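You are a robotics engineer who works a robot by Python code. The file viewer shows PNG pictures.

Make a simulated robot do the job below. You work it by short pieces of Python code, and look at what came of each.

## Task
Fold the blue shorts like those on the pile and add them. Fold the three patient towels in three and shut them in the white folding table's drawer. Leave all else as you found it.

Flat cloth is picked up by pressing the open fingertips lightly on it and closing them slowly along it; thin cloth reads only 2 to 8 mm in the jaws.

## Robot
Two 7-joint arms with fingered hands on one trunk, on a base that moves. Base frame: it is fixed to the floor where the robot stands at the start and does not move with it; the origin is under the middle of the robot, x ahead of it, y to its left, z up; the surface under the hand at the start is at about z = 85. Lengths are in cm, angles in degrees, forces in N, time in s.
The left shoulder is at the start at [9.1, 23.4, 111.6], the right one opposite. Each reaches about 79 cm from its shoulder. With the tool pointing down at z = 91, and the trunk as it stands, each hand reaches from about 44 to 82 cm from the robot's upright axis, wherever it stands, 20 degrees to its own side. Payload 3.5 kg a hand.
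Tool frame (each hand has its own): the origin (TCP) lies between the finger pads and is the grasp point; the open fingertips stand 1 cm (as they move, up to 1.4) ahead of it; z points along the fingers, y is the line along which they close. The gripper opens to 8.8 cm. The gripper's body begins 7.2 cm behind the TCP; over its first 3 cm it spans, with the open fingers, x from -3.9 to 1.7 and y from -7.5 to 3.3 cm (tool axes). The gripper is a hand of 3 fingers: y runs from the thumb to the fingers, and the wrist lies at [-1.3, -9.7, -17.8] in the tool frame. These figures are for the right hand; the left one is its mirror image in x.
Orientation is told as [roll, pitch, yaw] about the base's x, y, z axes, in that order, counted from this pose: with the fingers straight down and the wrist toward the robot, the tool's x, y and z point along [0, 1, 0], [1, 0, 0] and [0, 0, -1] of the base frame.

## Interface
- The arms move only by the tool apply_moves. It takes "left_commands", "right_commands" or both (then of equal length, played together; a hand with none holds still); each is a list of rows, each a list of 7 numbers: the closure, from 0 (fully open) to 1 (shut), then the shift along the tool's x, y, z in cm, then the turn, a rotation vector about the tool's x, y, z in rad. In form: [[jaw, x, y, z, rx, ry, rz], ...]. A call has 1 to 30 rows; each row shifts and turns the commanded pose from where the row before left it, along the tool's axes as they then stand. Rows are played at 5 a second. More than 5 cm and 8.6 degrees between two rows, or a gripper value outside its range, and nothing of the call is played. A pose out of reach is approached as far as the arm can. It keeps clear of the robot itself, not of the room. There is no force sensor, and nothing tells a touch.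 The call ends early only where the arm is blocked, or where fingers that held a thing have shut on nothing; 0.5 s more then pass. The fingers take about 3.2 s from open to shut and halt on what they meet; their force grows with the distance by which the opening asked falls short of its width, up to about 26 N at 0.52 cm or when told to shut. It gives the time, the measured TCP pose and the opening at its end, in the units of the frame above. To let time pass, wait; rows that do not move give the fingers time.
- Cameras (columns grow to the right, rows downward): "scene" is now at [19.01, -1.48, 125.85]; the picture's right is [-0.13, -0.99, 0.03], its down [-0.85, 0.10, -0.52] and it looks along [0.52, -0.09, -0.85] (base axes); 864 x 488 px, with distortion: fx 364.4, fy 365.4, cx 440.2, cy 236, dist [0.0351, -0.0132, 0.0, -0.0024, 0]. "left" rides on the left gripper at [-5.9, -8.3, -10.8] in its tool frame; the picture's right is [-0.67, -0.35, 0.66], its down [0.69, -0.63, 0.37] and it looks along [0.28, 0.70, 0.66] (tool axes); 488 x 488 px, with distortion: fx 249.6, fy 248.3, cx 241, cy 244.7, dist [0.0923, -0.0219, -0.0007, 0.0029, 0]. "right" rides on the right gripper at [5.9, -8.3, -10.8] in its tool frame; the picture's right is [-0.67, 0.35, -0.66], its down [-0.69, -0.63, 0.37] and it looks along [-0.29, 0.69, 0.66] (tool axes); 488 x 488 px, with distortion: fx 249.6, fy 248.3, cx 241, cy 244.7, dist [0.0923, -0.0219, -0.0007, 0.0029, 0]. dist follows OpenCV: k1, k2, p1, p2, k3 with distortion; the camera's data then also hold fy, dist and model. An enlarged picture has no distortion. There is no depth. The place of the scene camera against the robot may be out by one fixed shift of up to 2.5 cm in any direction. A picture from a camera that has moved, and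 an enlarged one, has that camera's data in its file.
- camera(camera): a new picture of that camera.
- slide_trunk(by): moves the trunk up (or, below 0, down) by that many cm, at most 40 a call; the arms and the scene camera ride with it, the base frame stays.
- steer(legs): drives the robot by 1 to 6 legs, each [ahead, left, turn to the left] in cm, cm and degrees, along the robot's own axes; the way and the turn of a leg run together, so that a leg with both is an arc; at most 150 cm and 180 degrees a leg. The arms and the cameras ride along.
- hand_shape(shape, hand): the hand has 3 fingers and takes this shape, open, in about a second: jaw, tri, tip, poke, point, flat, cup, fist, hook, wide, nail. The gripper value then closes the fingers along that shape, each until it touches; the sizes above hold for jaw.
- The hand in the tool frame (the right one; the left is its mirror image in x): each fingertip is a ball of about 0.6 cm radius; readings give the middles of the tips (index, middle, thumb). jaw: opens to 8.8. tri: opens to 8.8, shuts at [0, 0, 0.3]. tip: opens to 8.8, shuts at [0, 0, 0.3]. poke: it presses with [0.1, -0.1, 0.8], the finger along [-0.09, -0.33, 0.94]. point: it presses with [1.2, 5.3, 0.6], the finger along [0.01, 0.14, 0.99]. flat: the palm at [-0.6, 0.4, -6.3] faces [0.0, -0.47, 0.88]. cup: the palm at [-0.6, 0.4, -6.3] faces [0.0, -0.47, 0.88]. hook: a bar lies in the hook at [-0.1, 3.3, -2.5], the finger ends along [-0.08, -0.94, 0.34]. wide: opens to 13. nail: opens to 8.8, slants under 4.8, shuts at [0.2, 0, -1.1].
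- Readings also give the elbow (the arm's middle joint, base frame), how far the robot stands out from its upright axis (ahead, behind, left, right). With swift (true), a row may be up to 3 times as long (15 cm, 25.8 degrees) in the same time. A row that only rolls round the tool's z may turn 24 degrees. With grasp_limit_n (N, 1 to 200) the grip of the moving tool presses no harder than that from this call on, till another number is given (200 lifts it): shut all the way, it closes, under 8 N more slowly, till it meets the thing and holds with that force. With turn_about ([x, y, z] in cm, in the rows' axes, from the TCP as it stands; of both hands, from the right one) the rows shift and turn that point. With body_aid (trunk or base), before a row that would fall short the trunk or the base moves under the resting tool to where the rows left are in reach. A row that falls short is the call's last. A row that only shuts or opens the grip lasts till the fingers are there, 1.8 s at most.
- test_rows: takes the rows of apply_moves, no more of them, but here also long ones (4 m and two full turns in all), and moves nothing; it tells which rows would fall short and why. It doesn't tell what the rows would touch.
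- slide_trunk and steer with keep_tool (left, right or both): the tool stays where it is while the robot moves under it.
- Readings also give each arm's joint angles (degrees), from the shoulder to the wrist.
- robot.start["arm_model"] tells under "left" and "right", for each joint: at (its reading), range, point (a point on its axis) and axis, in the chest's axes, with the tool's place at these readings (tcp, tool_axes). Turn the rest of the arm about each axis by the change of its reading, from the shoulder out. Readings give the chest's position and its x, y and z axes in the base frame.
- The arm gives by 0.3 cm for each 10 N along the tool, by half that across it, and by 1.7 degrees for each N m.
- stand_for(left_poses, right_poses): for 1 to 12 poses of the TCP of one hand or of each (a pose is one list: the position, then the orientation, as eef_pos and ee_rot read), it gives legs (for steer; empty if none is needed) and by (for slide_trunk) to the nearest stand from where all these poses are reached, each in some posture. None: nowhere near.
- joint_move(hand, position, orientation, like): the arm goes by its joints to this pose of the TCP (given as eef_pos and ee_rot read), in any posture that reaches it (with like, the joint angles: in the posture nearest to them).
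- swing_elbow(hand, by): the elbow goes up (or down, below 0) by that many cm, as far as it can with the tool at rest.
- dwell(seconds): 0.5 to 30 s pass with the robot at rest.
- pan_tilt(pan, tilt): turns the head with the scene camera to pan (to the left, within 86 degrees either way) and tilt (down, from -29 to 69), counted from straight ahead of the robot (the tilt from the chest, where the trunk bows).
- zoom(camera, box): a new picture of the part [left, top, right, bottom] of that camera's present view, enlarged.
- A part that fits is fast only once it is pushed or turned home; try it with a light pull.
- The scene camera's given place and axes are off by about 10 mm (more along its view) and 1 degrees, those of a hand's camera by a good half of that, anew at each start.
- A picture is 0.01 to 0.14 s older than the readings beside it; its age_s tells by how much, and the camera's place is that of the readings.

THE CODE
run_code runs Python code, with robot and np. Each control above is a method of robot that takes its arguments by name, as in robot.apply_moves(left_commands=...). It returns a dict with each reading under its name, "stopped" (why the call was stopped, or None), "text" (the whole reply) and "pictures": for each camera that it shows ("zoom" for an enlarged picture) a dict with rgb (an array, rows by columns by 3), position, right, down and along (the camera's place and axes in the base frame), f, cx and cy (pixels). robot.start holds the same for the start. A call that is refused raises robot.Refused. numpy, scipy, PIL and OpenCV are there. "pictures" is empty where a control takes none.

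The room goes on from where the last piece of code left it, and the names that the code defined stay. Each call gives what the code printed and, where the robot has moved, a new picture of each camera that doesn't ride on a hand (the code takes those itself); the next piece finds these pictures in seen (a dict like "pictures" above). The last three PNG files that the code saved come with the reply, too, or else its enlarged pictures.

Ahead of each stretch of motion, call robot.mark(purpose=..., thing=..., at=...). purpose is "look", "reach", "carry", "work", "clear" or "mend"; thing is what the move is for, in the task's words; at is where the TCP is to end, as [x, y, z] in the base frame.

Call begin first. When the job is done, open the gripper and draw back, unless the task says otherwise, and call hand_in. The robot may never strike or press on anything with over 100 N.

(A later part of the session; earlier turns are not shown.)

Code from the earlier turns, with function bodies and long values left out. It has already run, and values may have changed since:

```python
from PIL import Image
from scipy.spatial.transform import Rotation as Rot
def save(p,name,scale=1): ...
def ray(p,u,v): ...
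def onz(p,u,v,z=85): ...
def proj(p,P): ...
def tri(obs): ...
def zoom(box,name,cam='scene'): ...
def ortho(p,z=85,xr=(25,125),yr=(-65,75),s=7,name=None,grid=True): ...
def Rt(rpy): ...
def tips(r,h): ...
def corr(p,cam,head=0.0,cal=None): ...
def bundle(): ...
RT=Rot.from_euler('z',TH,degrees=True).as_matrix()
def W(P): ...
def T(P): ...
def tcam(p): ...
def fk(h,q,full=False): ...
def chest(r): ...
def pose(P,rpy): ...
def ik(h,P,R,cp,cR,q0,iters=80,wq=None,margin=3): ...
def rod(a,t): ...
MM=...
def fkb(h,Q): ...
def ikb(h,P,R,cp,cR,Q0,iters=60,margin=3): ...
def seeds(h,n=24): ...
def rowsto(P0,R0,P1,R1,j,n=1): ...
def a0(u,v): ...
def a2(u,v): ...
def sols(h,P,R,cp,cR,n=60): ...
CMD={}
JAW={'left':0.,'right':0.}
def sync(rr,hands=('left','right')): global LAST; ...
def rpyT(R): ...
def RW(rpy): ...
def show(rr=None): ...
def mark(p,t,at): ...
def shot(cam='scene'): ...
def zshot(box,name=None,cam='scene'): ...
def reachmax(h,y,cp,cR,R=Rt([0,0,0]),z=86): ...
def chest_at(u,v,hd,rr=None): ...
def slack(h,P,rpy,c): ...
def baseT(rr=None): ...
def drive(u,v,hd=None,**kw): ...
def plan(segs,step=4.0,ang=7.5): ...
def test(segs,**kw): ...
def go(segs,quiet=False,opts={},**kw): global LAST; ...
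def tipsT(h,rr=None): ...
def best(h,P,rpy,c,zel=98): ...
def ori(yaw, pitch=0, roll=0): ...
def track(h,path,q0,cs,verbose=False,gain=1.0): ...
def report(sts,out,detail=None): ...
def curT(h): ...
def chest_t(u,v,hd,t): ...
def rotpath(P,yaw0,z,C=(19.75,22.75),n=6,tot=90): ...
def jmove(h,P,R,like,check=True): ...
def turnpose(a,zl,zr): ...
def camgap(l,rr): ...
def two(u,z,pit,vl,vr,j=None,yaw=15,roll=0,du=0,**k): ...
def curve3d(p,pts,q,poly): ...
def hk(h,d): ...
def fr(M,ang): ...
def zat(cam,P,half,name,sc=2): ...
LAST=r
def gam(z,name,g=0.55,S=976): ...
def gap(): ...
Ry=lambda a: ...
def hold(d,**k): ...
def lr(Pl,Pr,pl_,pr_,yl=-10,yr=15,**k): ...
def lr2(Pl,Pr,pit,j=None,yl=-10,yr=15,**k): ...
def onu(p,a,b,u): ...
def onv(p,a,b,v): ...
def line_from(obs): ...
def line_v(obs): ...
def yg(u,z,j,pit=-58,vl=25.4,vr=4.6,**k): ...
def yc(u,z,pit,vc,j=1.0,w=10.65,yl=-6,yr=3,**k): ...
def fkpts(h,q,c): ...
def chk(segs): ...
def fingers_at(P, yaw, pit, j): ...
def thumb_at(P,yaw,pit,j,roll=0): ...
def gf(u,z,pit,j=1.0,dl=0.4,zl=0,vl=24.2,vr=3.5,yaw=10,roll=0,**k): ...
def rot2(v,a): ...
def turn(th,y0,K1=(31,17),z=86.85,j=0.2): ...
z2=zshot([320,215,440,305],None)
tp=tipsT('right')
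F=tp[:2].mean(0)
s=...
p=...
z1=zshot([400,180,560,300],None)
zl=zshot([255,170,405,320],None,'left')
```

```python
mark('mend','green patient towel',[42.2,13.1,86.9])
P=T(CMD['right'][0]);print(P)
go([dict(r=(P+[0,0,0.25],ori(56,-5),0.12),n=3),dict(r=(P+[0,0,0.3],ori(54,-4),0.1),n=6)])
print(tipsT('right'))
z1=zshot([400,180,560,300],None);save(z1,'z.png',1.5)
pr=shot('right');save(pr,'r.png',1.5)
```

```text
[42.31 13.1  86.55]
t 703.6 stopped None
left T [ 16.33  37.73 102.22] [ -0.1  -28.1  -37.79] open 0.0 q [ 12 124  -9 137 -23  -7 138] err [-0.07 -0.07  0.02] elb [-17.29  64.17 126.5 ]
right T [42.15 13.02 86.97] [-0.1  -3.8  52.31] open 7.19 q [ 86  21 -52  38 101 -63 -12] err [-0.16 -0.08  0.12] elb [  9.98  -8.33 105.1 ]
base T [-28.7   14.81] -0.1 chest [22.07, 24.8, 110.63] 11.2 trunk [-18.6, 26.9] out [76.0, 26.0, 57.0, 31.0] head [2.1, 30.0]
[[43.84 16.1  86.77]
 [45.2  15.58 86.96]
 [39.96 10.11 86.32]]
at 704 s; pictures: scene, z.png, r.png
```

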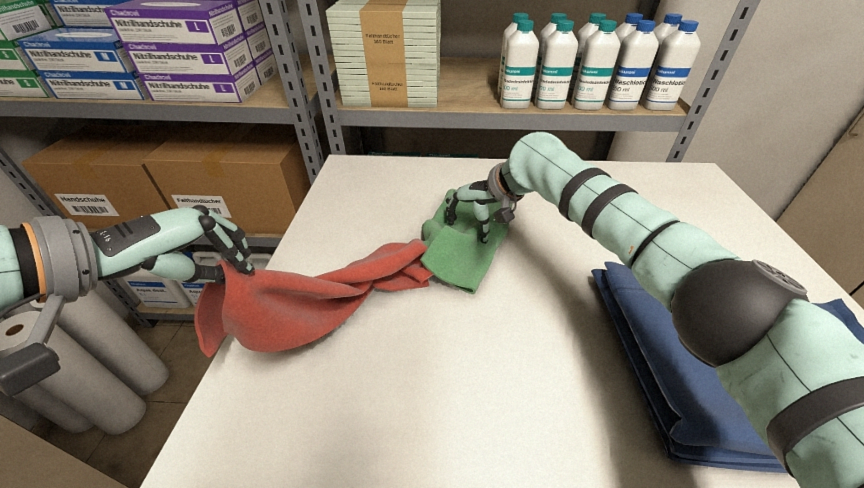

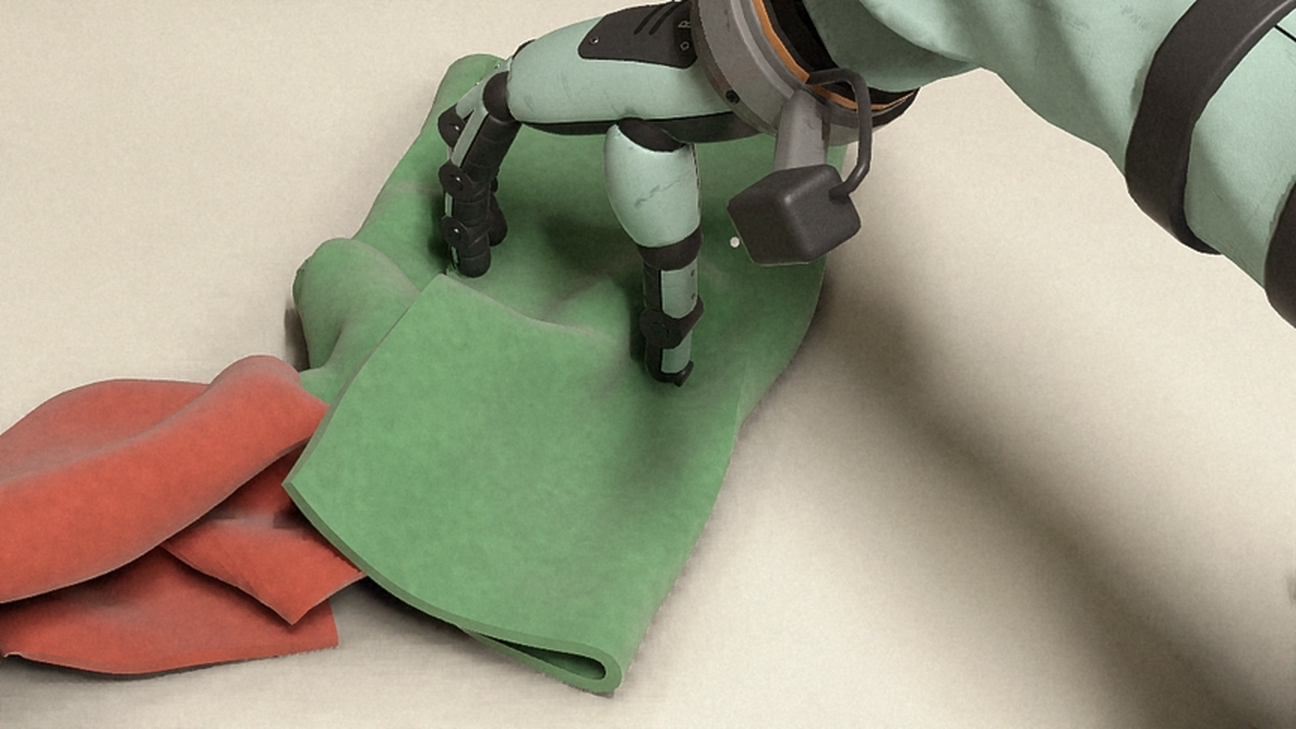

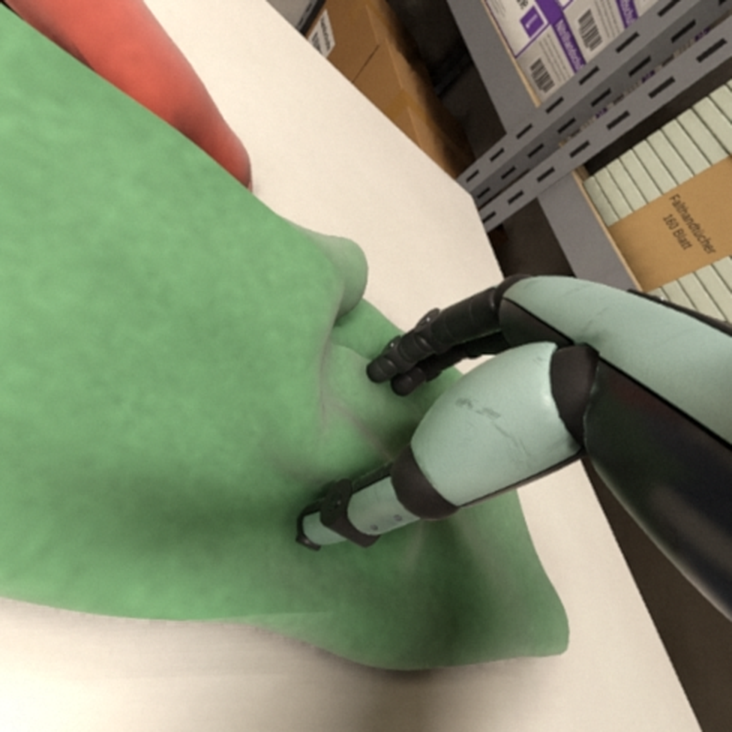

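```python
P=T(CMD['right'][0])
s=[dict(r=(P+[2.3,-0.6,0.05],ori(50,-4),0.1),n=4),dict(r=(P+[2.0,-0.8,2.5],ori(45,-6),0.1),n=2),dict(r=([36,7,96],ori(25,-10),0.3),n=4)]
if test(s):
    go(s)
    p=shot('scene');ortho(p,86,(5,62),(-5,52),16,'o.png')
    z1=zshot([390,170,560,300],None);save(z1,'z.png',1.5)
    pr=shot('right');save(pr,'r.png',1.5)
```

```text
10 rows: every row is in reach
t 706.5 stopped None
left T [ 16.4   37.73 102.19] [ -0.1  -28.   -37.79] open 0.0 q [ 13 124  -9 137 -22  -6 138] err [-0.   -0.07 -0.01] elb [-17.29  64.17 126.5 ]
right T [35.6   7.19 96.05] [-0.2  -9.9  23.21] open 5.86 q [ 87  51 -65  93  75 -67  64] err [-0.4   0.19  0.05] elb [  7.3  -22.21 110.6 ]
base T [-28.7   14.81] -0.1 chest [22.1, 24.76, 110.6] 11.2 trunk [-18.6, 26.9] out [70.0, 26.0, 57.0, 44.0] head [2.1, 30.0]
at 706 s; pictures: scene, o.png, z.png, r.png
```

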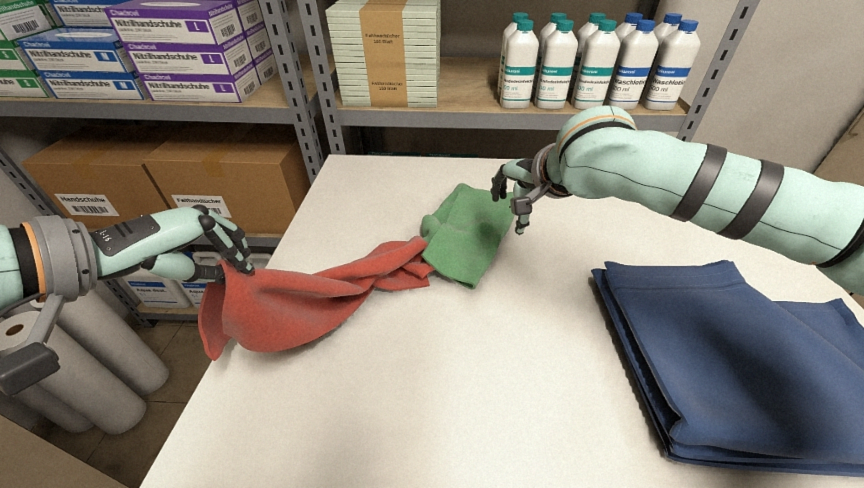

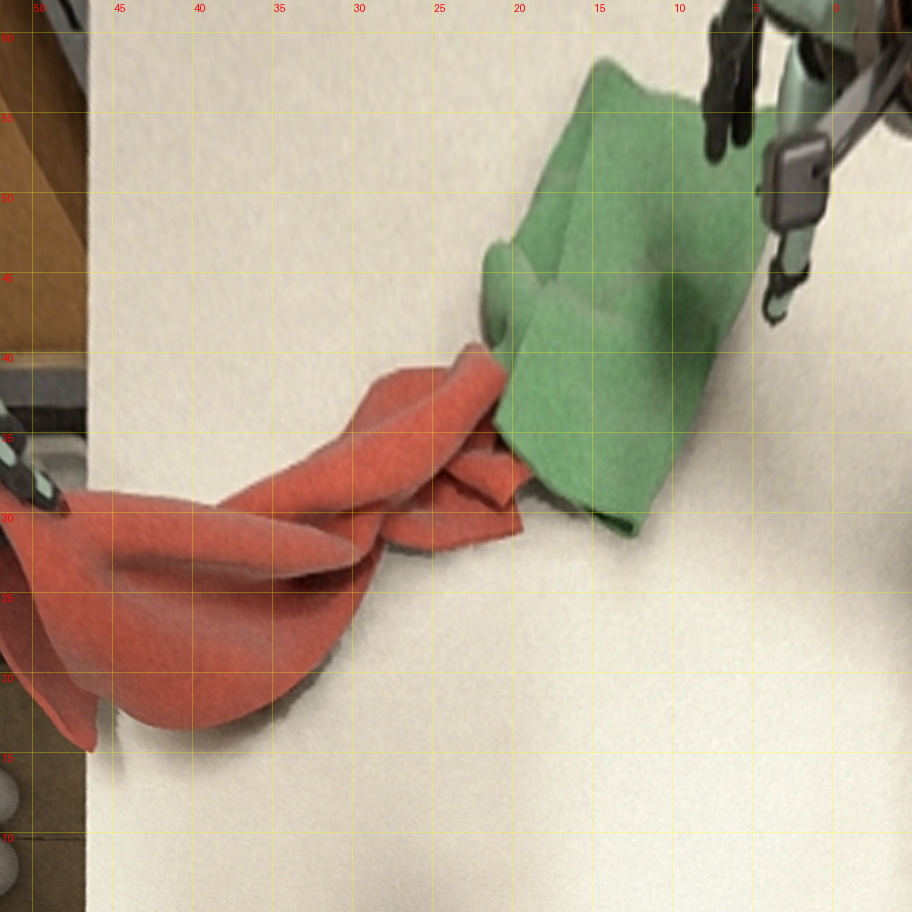

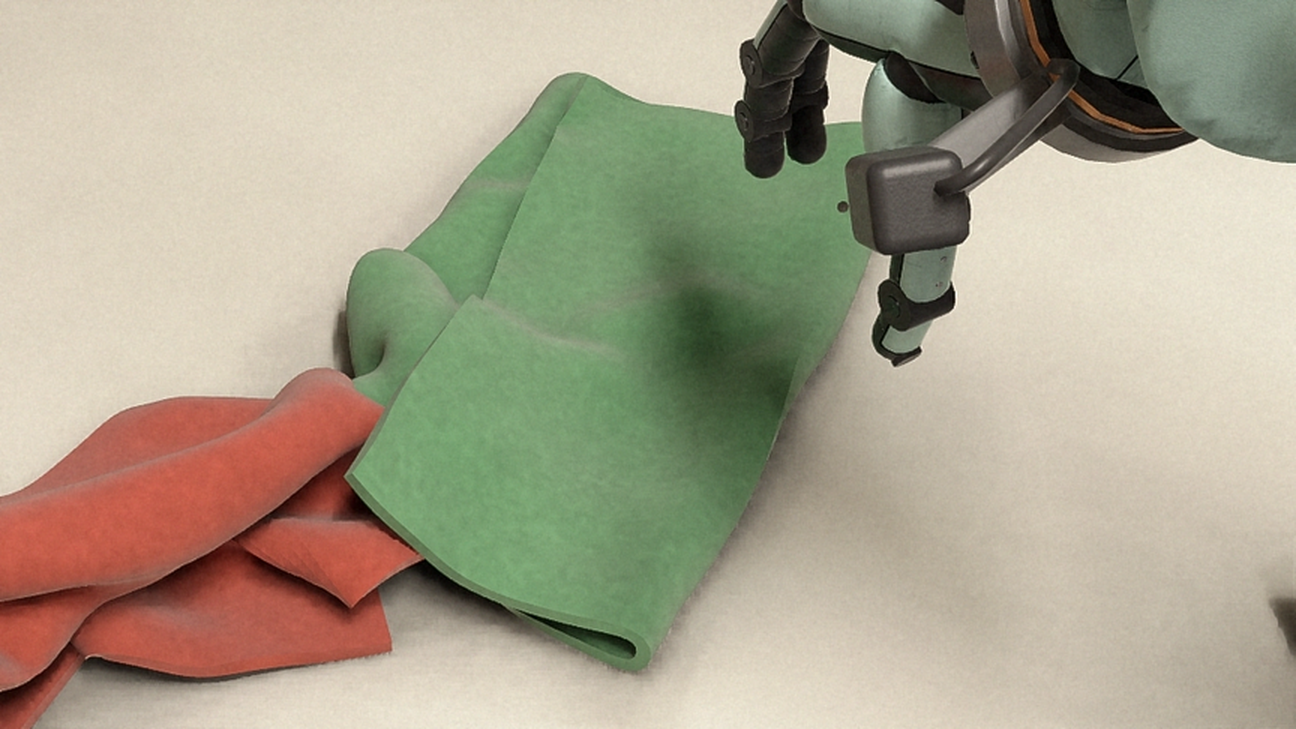

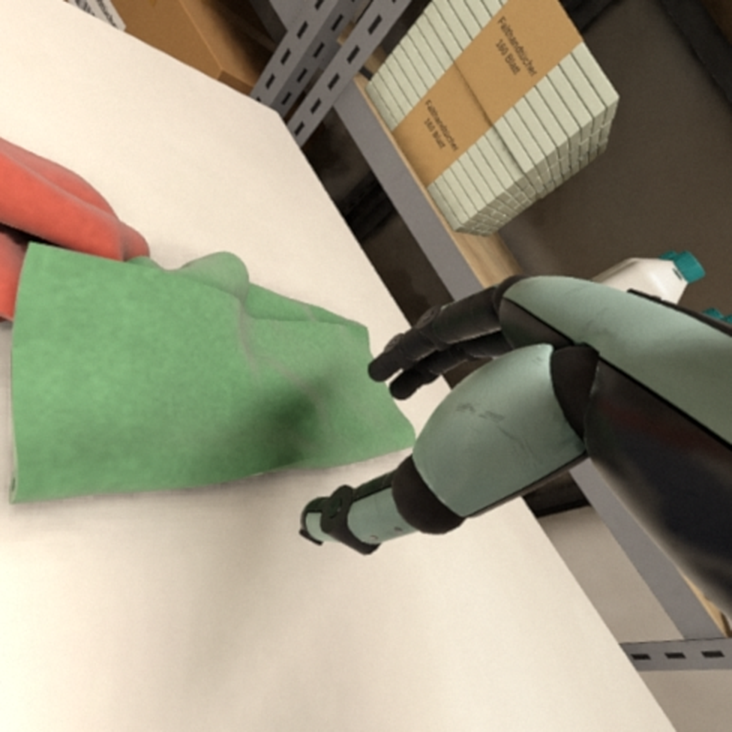

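```python
def chk2(h,path,q0,c,gain=0.3):
    out=track(h,path,q0,[c],gain=gain)
    for o,pp in zip(out,path):
        pts=fkpts(h,o[2][0],c);print(h[0],np.round(pp[0],1),'e%.1f m%d'%(o[0][0],o[1][0]),np.round(o[2][0]).astype(int),'elb',np.round(pts[3]),'wr',np.round(pts[5]))
P0=T(CMD['left'][0]);R0=RT.T@CMD['left'][1]
q0=LAST['left_joint angles']
# emulate the base backing away = tool going out
chk2('left',[(P0,R0),(P0+[6,-3,0],ori(-30,-28)),(P0+[12,-8,0],ori(-22,-28)),(P0+[14,-12,-8],ori(-15,-25)),(P0+[10,-12,-14],ori(-15,-10))],q0,chest(LAST))
```

```text
l [ 16.4  37.8 102.2] e0.0 m8 [  9 124  -6 136 -21  -6 136] elb [-17.  64. 126.] wr [  4.  49. 113.]
l [ 22.4  34.8 102.2] e0.0 m8 [-20 139  23 127  -8 -20 144] elb [-10.  59. 130.] wr [  8.  44. 113.]
l [ 28.4  29.8 102.2] e4.8 m1 [-34 146  38 116  17 -30 138] elb [ -6.  56. 129.] wr [ 13.  41. 114.]
l [30.4 25.8 94.2] e11.1 m1 [-63 146  64 110  34 -51 125] elb [ -2.  57. 122.] wr [ 15.  38. 108.]
l [26.4 25.8 88.2] e12.3 m1 [-65 146  67 110  51 -50 111] elb [ -2.  58. 121.] wr [ 15.  38. 108.]
at 706 s; pictures: none, as the robot has not moved
```

```python
mark('work','red patient towel',[16.4,37.8,102.2])
rr=robot.swing_elbow(hand='left',by=-22);sync(rr);JAW['left']=1.0;show(rr);print(rr['text'][-400:])
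```

```text
t 708.1 stopped None
left T [ 16.41  37.7  102.32] [ -0.1  -28.2  -37.89] open 0.0 q [ 33 114 -24 138  61 -12  53] err [0. 0. 0.] elb [-17.57  66.81 121.8 ]
right T [35.58  7.19 96.1 ] [-0.2  -9.9  23.21] open 6.17 q [ 88  51 -65  93  75 -67  64] err [0. 0. 0.] elb [  7.3  -22.21 110.6 ]
base T [-28.69  14.82] -0.1 chest [22.09, 24.77, 110.57] 11.2 trunk [-18.6, 26.9] out [70.0, 26.0, 59.0, 44.0] head [2.1, 30.0]
.03, -3.77, 0.2]]
right_joint angles: [87.5, 51.1, -64.9, 92.9, 75.1, -67.0, 63.6]
right_elbow: [42.5, -20.6, 110.6]
trunk travel left (down, up): [-18.6, 26.9]
robot x, y, heading: [18.84, 25.29, -17.0]
stands out: [70.0, 26.0, 59.0, 44.0]
chest position: [22.09, 24.77, 110.57]
chest axes: [[0.9387, -0.2848, -0.1942], [0.2902, 0.957, -0.0009], [0.1861, -0.0555, 0.981]]
head pan, tilt: [2.1, 30.0]
at 708 s; pictures: scene
```

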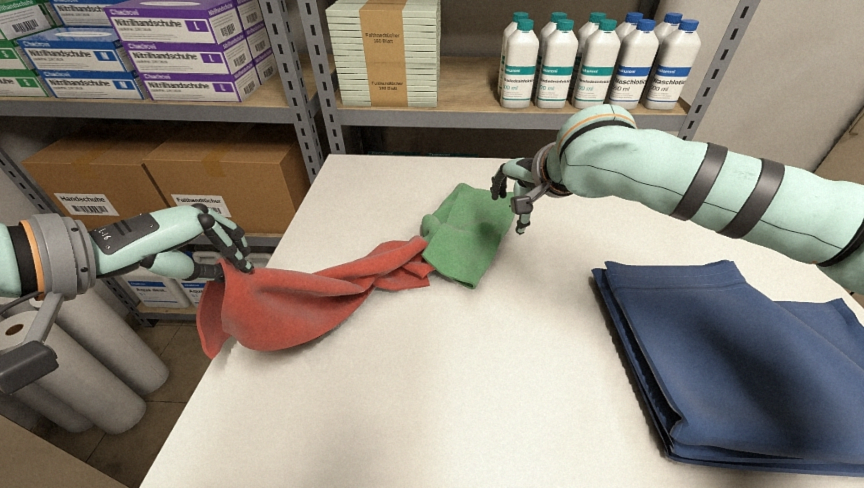

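```python
P0=T(CMD['left'][0]);R0=RT.T@CMD['left'][1];q0=np.array(LAST['left_joint angles']);c=chest(LAST)
# self-motion manifold
Q=q0[None].copy()
Pt=(CMD['left'][0]-c[0])@c[1];Rtg=c[1].T@CMD['left'][1]
prev=None
for i in range(60):
    p_,Rm,pts,axs=fkb('left',Q)
    e=np.r_[Pt-p_[0],20*Rot.from_matrix(Rtg@Rm[0].T).as_rotvec()]
    J=np.concatenate([np.cross(axs[0],p_[0]-pts[0]),20*axs[0]],1).T
    n=np.linalg.svd(J)[2][-1]
    if prev is None: n*=-np.sign(n[1])
    else: n*=np.sign(n@prev)
    prev=n;Q=Q+np.degrees(np.linalg.pinv(J)@e)+5*n
    if i%5==0: print(np.round(Q[0]),np.round(T(c[1]@pts[0,3]+c[0])))
print(MM['left']['rg'].T)
for path in ([(P0,R0),(P0+[6,-3,0],ori(-30,-28)),(P0+[12,-8,0],ori(-22,-28)),(P0+[14,-12,-8],ori(-15,-25))],):
    chk2('left',path,q0,c)
```

```text
[ 35. 112. -26. 138.  66. -14.  48.] [-18.  67. 122.]
[ 53. 111. -43. 139.  65. -14.  48.] [-17.  67. 121.]
[ 70. 111. -61. 139.  64. -15.  48.] [-17.  68. 120.]
[ 87. 111. -79. 140.  63. -15.  47.] [-17.  68. 120.]
[104. 111. -98. 140.  63. -15.  47.] [-17.  68. 120.]
[ 122.  111. -116.  139.   62.  -16.   46.] [-17.  68. 120.]
[ 139.  111. -134.  139.   62.  -16.   45.] [-17.  68. 120.]
[ 156.  112. -151.  138.   63.  -17.   43.] [-17.  68. 120.]
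[ 174.  113. -168.  137.   66.  -18.   40.] [-17.  68. 119.]
[ 185.  123. -175.  136.   77.  -29.   30.] [-18.  68. 116.]
[ 190.  138. -172.  136.   84.  -46.   25.] [-17.  68. 108.]
[ 194.  153. -169.  135.   89.  -64.   24.] [-17.  65. 101.]
[[ -66.  -23. -147.    2. -164. -164. -172.]
 [ 170.  147.  147.  144.  164.  164.  172.]]
l [ 16.4  37.7 102.3] e0.0 m6 [ 32 112 -23 137  64 -13  49] elb [-17.  67. 121.] wr [  4.  49. 113.]
l [ 22.4  34.7 102.3] e0.0 m8 [ 48  83 -26 132  68 -51  57] elb [ -9.  67. 109.] wr [  8.  44. 113.]
l [ 28.4  29.7 102.3] e0.0 m14 [ 62  64 -36 122  60 -72  70] elb [ -0.  61. 105.] wr [ 13.  37. 113.]
l [30.4 25.7 94.3] e0.0 m22 [ 61  49 -44 116  45 -81  80] elb [ 2. 56. 99.] wr [ 15.  31. 106.]
at 708 s; pictures: none, as the robot has not moved
```

```python
rr=drive(-46,27,-10,keep_tool='left');JAW['left']=1.0;show(rr);print(rr['text'][:100])
p=shot('scene');save(p,'s.png',1.5)
pr=shot('right');save(pr,'r.png',1.5)
```

```text
t 713.2 stopped None
left T [ 16.22  37.85 102.26] [  0.   -28.1  -38.19] open 0.0 q [ 58  75 -34 114  72 -49  44] err [0. 0. 0.] elb [-13.48  71.92 107.8 ]
right T [15.8   8.45 96.1 ] [-0.2  -9.9  13.31] open 6.17 q [ 88  51 -65  93  75 -67  64] err [0. 0. 0.] elb [-17.17 -15.64 110.6 ]
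base T [-46.19  27.6 ] -9.8 chest [8.83, 41.01, 110.57] 11.2 trunk [-18.5, 26.9] out [70.0, 26.0, 57.0, 44.0] head [2.1, 30.0]
time: 713.2
left_eef_pos: [68.51, 34.26, 102.26]
left_ee_rot: [0.0, -28.1, -55.1]
left_opening: 0.0
at 714 s; pictures: scene, s.png, r.png
```

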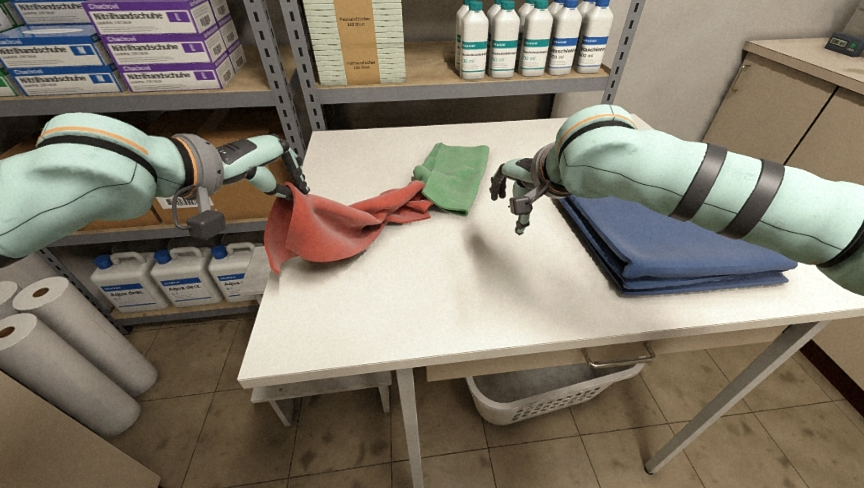

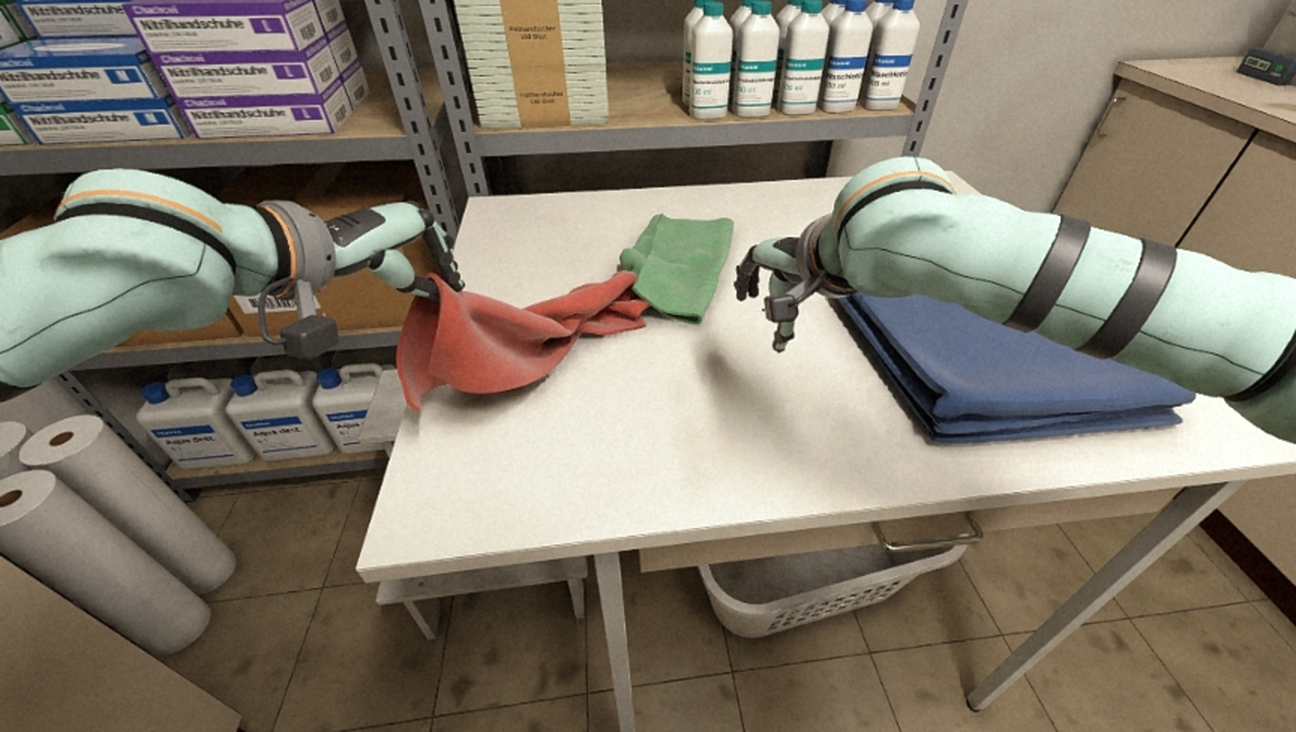

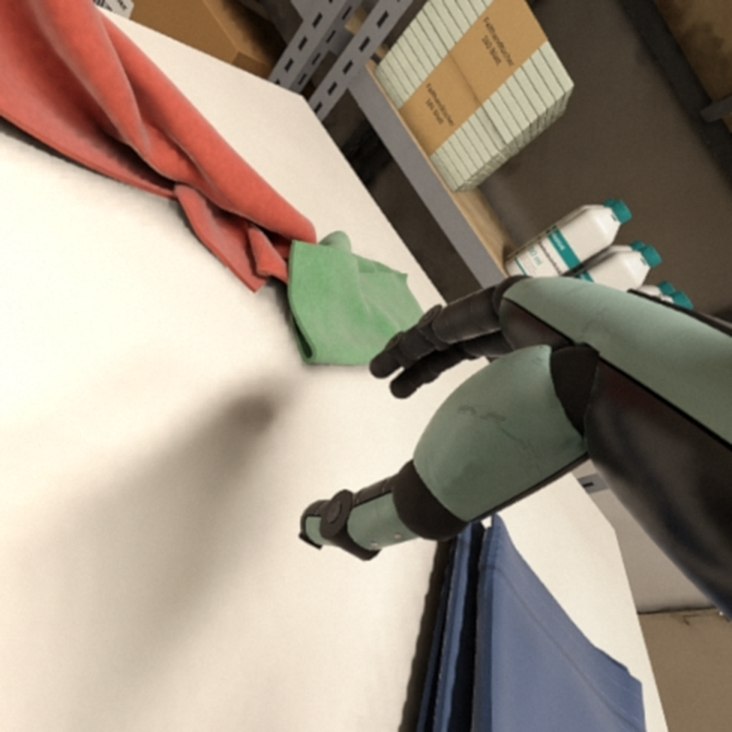

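```python
mark('work','red patient towel',[7,20,94])
s=[dict(l=([10,34,103],ori(-28,-30),1.0),r=([15,2,97],ori(20,-10),0.4),n=4),dict(l=([8,29,100],ori(-20,-32),1.0),n=4),dict(l=([7.3,24,96.5],ori(-15,-34),1.0),n=4),dict(l=([7,20,94],ori(-12,-35),1.0),n=3)]
chk(s)
if test(s):
    go(s)
    p=shot('scene');save(p,'s.png',1.5)
    pl=shot('left');save(pl,'l.png',1.5)
    pr=shot('right');save(pr,'r.png',1.5)
```

```text
l [ 16.2  37.8 102.3] e0.0 m31 elb [-13.  72. 108.] wr [  4.  49. 113.]
l [ 10  34 103] e0.0 m12 elb [-12.  70. 106.] wr [ -5.  43. 114.]
l [  8  29 100] e0.0 m10 elb [ -8.  64. 101.] wr [ -8.  36. 110.]
l [ 7.3 24.  96.5] e0.0 m11 elb [-7. 57. 97.] wr [-10.  30. 106.]
l [ 7 20 94] e0.0 m18 elb [-8. 52. 95.] wr [-10.  25. 103.]
r [15.8  8.4 96.1] e0.0 m51 elb [-17. -15. 110.] wr [  4.   4. 112.]
r [15  2 97] e0.0 m51 elb [-20. -19. 111.] wr [  4.  -4. 113.]
15 rows: every row is in reach
t 718.4 stopped None
left T [ 7.11 20.04 93.91] [  0.3  -34.9  -12.39] open 0.0 q [  62   30  -56  121   30 -117  111] err [ 0.11  0.04 -0.09] elb [-7.7  52.56 95.  ]
right T [15.02  2.05 97.01] [ 0.1  -9.9  20.01] open 5.36 q [ 84  60 -61  92  86 -59  42] err [0.02 0.05 0.01] elb [-20.53 -19.38 110.9 ]
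base T [-46.18  27.59] -9.8 chest [8.81, 40.9, 110.58] 11.2 trunk [-18.5, 26.9] out [70.0, 26.0, 38.0, 49.0] head [2.1, 30.0]
at 718 s; pictures: scene, s.png, l.png, r.png
```

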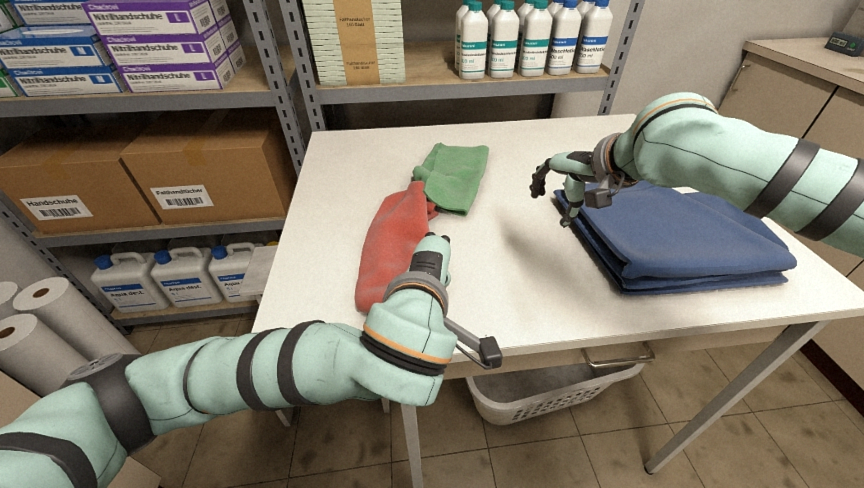

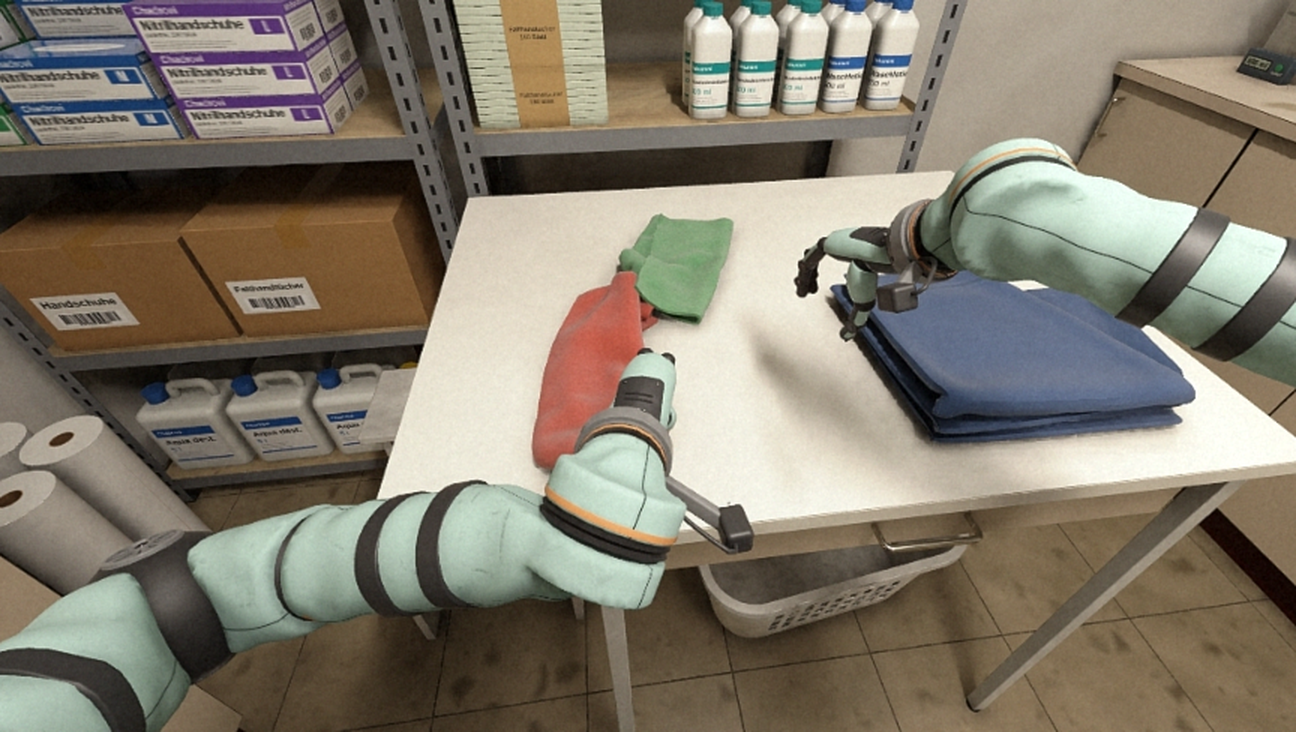

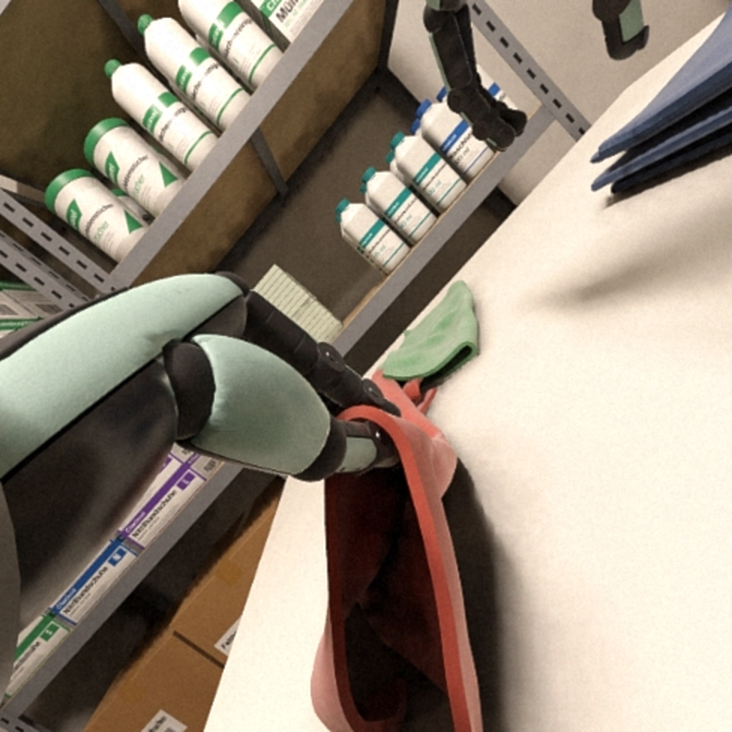

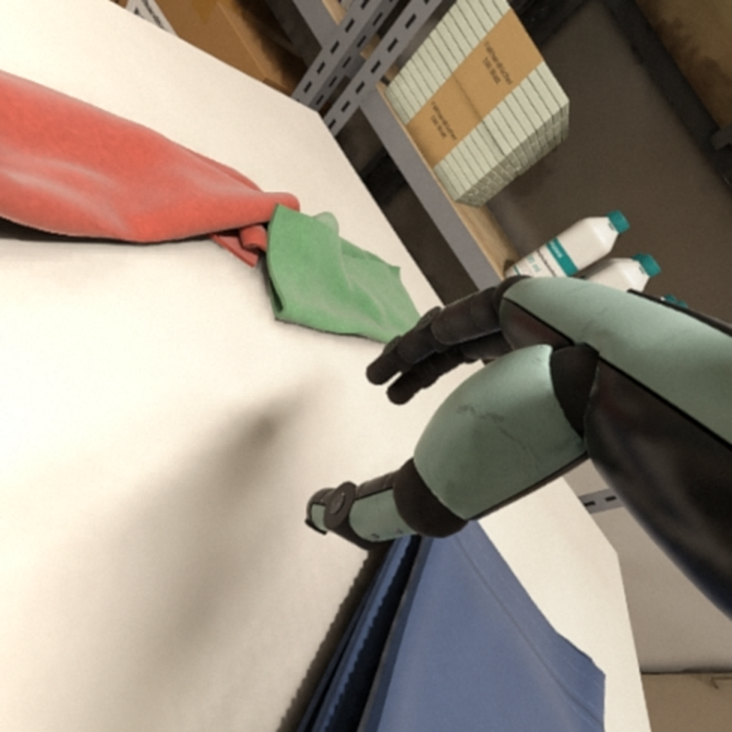

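```python
s=[dict(l=([7.5,19,98],ori(-14,-33),1.0),n=2),dict(l=([8,24,96],ori(-20,-35),1.0),n=3),dict(l=([8.5,30,92.5],ori(-28,-38),1.0),n=4),dict(l=([9,35,89.3],ori(-35,-42),1.0),n=4)]
chk(s)
if test(s):
    go(s)
    p=shot('scene');save(p,'s.png',1.5)
    pl=shot('left');save(pl,'l.png',1.5)
    zat('scene',[16,28,86],90,'z.png',1.5)
```

```text
l [ 7. 20. 94.] e0.0 m23 elb [-8. 52. 95.] wr [-10.  25. 103.]
l [ 7.5 19.  98. ] e0.0 m23 elb [-6. 51. 97.] wr [ -9.  25. 108.]
l [ 8 24 96] e0.0 m16 elb [-8. 59. 98.] wr [ -9.  31. 105.]
l [ 8.5 30.  92.5] e0.0 m12 elb [-12.  68. 100.] wr [ -7.  40. 101.]
l [ 9.  35.  89.3] e0.0 m13 elb [-17.  73. 102.] wr [-6. 47. 96.]
13 rows: every row is in reach
t 722.2 stopped None
left T [ 9.06 34.98 89.22] [  0.1  -42.   -35.29] open 0.0 q [ 41  72 -52 128  -7 -43 101] err [ 0.06 -0.02 -0.08] elb [-16.99  73.15 101.6 ]
right T [15.04  2.11 96.96] [ 0.1  -9.9  20.01] open 5.36 q [ 84  60 -61  92  86 -59  42] err [ 0.04  0.11 -0.04] elb [-20.53 -19.38 110.8 ]
base T [-46.18  27.59] -9.8 chest [8.82, 40.98, 110.53] 11.2 trunk [-18.5, 26.9] out [70.0, 26.0, 57.0, 48.0] head [2.1, 30.0]
at 722 s; pictures: scene, s.png, l.png, z.png
```

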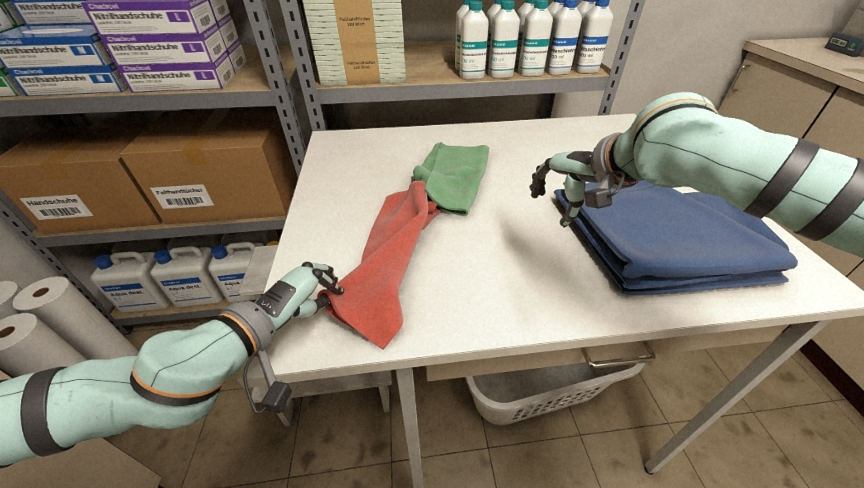

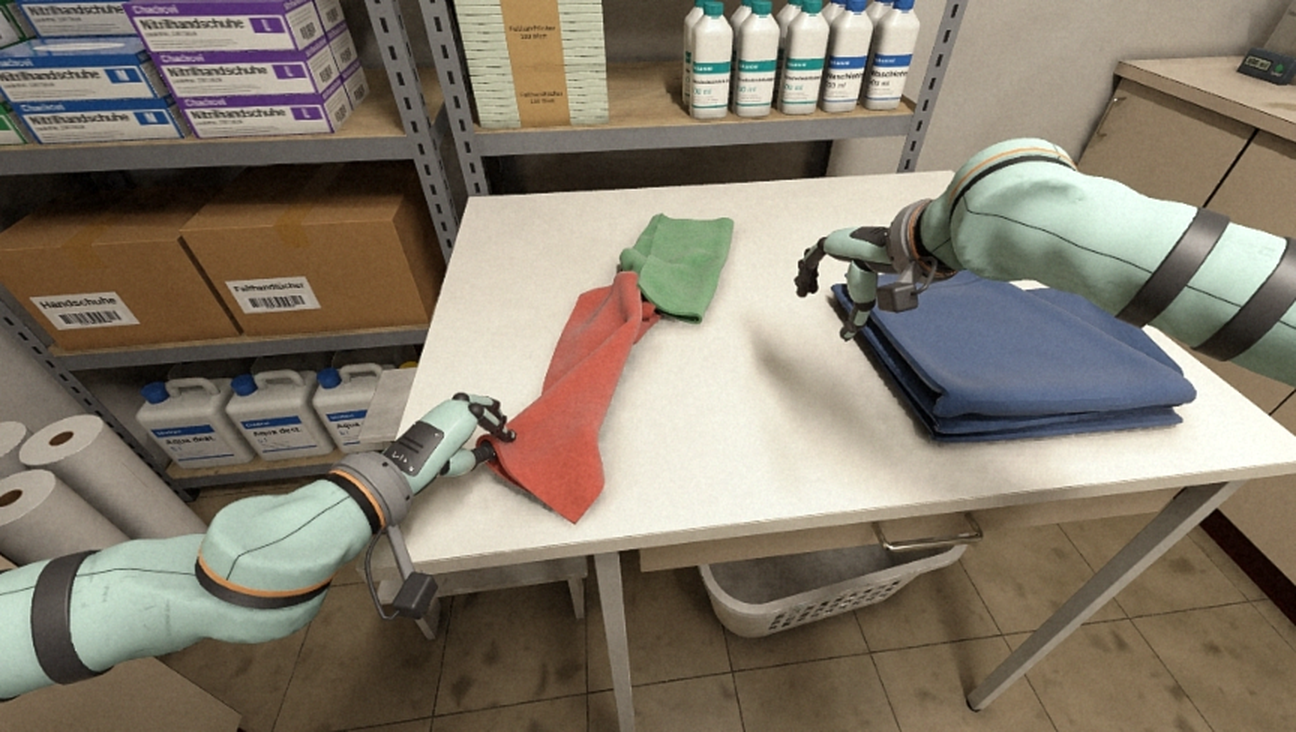

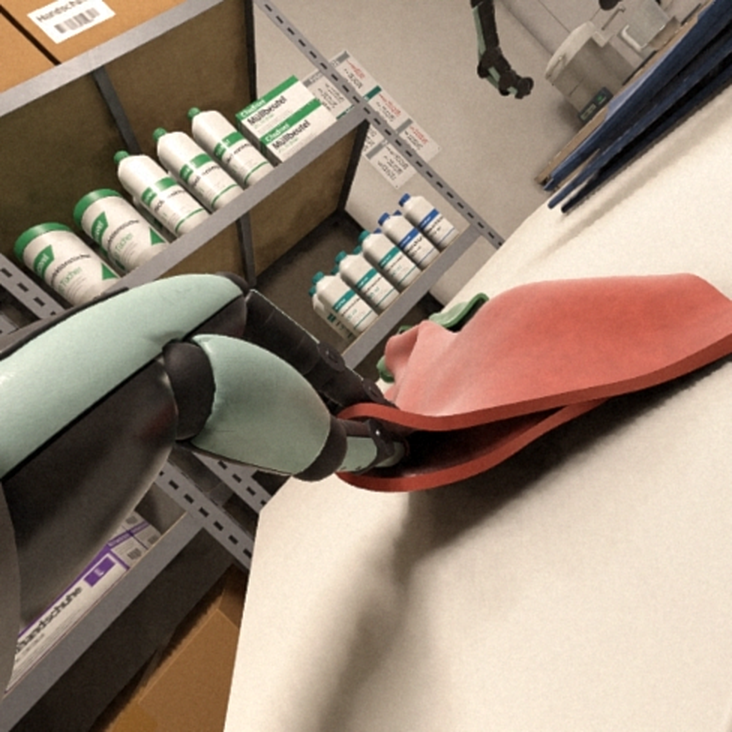

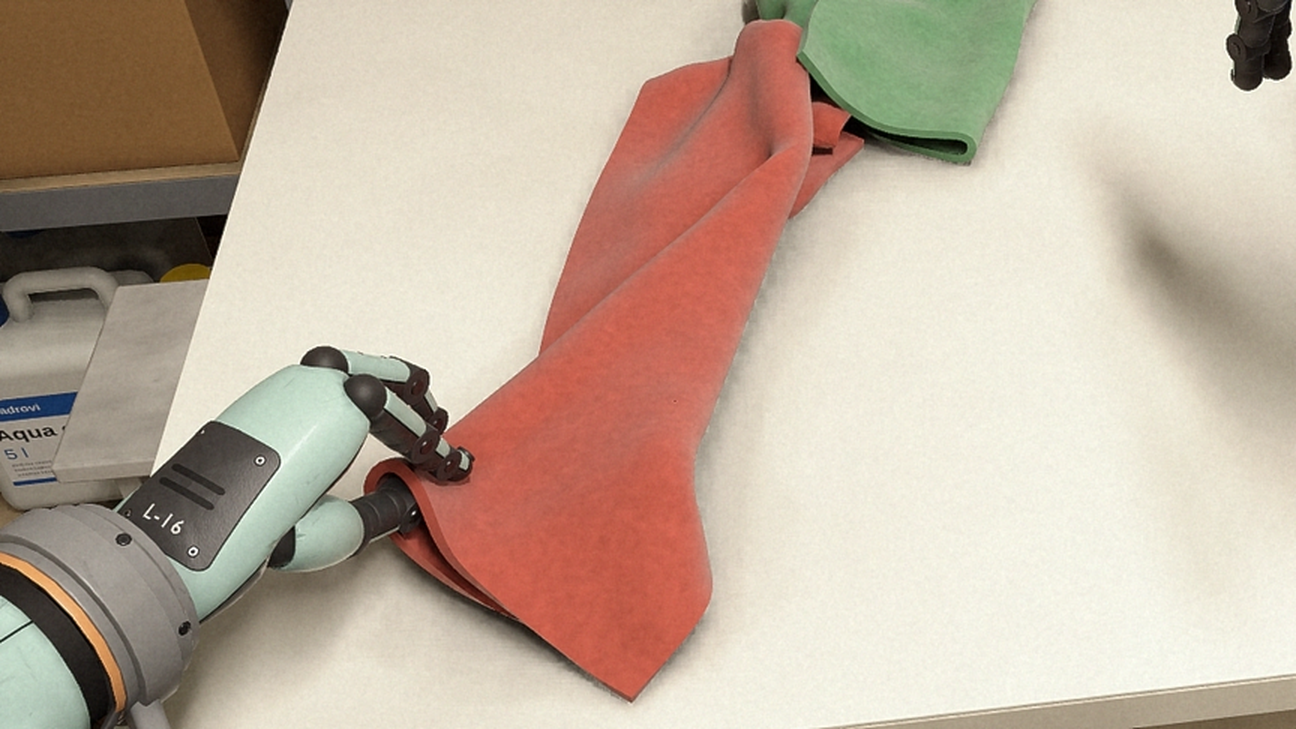

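```python
zl=zshot([290,170,488,368],None,'left');im=zl['rgb'].astype(float)/255;Image.fromarray((im**0.6*255).astype(np.uint8)).resize((976,976),Image.LANCZOS).save('zl.png')
zc=zat('scene',[8,29,86],45,'z.png',1.5)
ortho(p,85.8,(-3,42),(8,46),20,'o.png')
```

```text
at 722 s; pictures: zl.png, z.png, o.png
```

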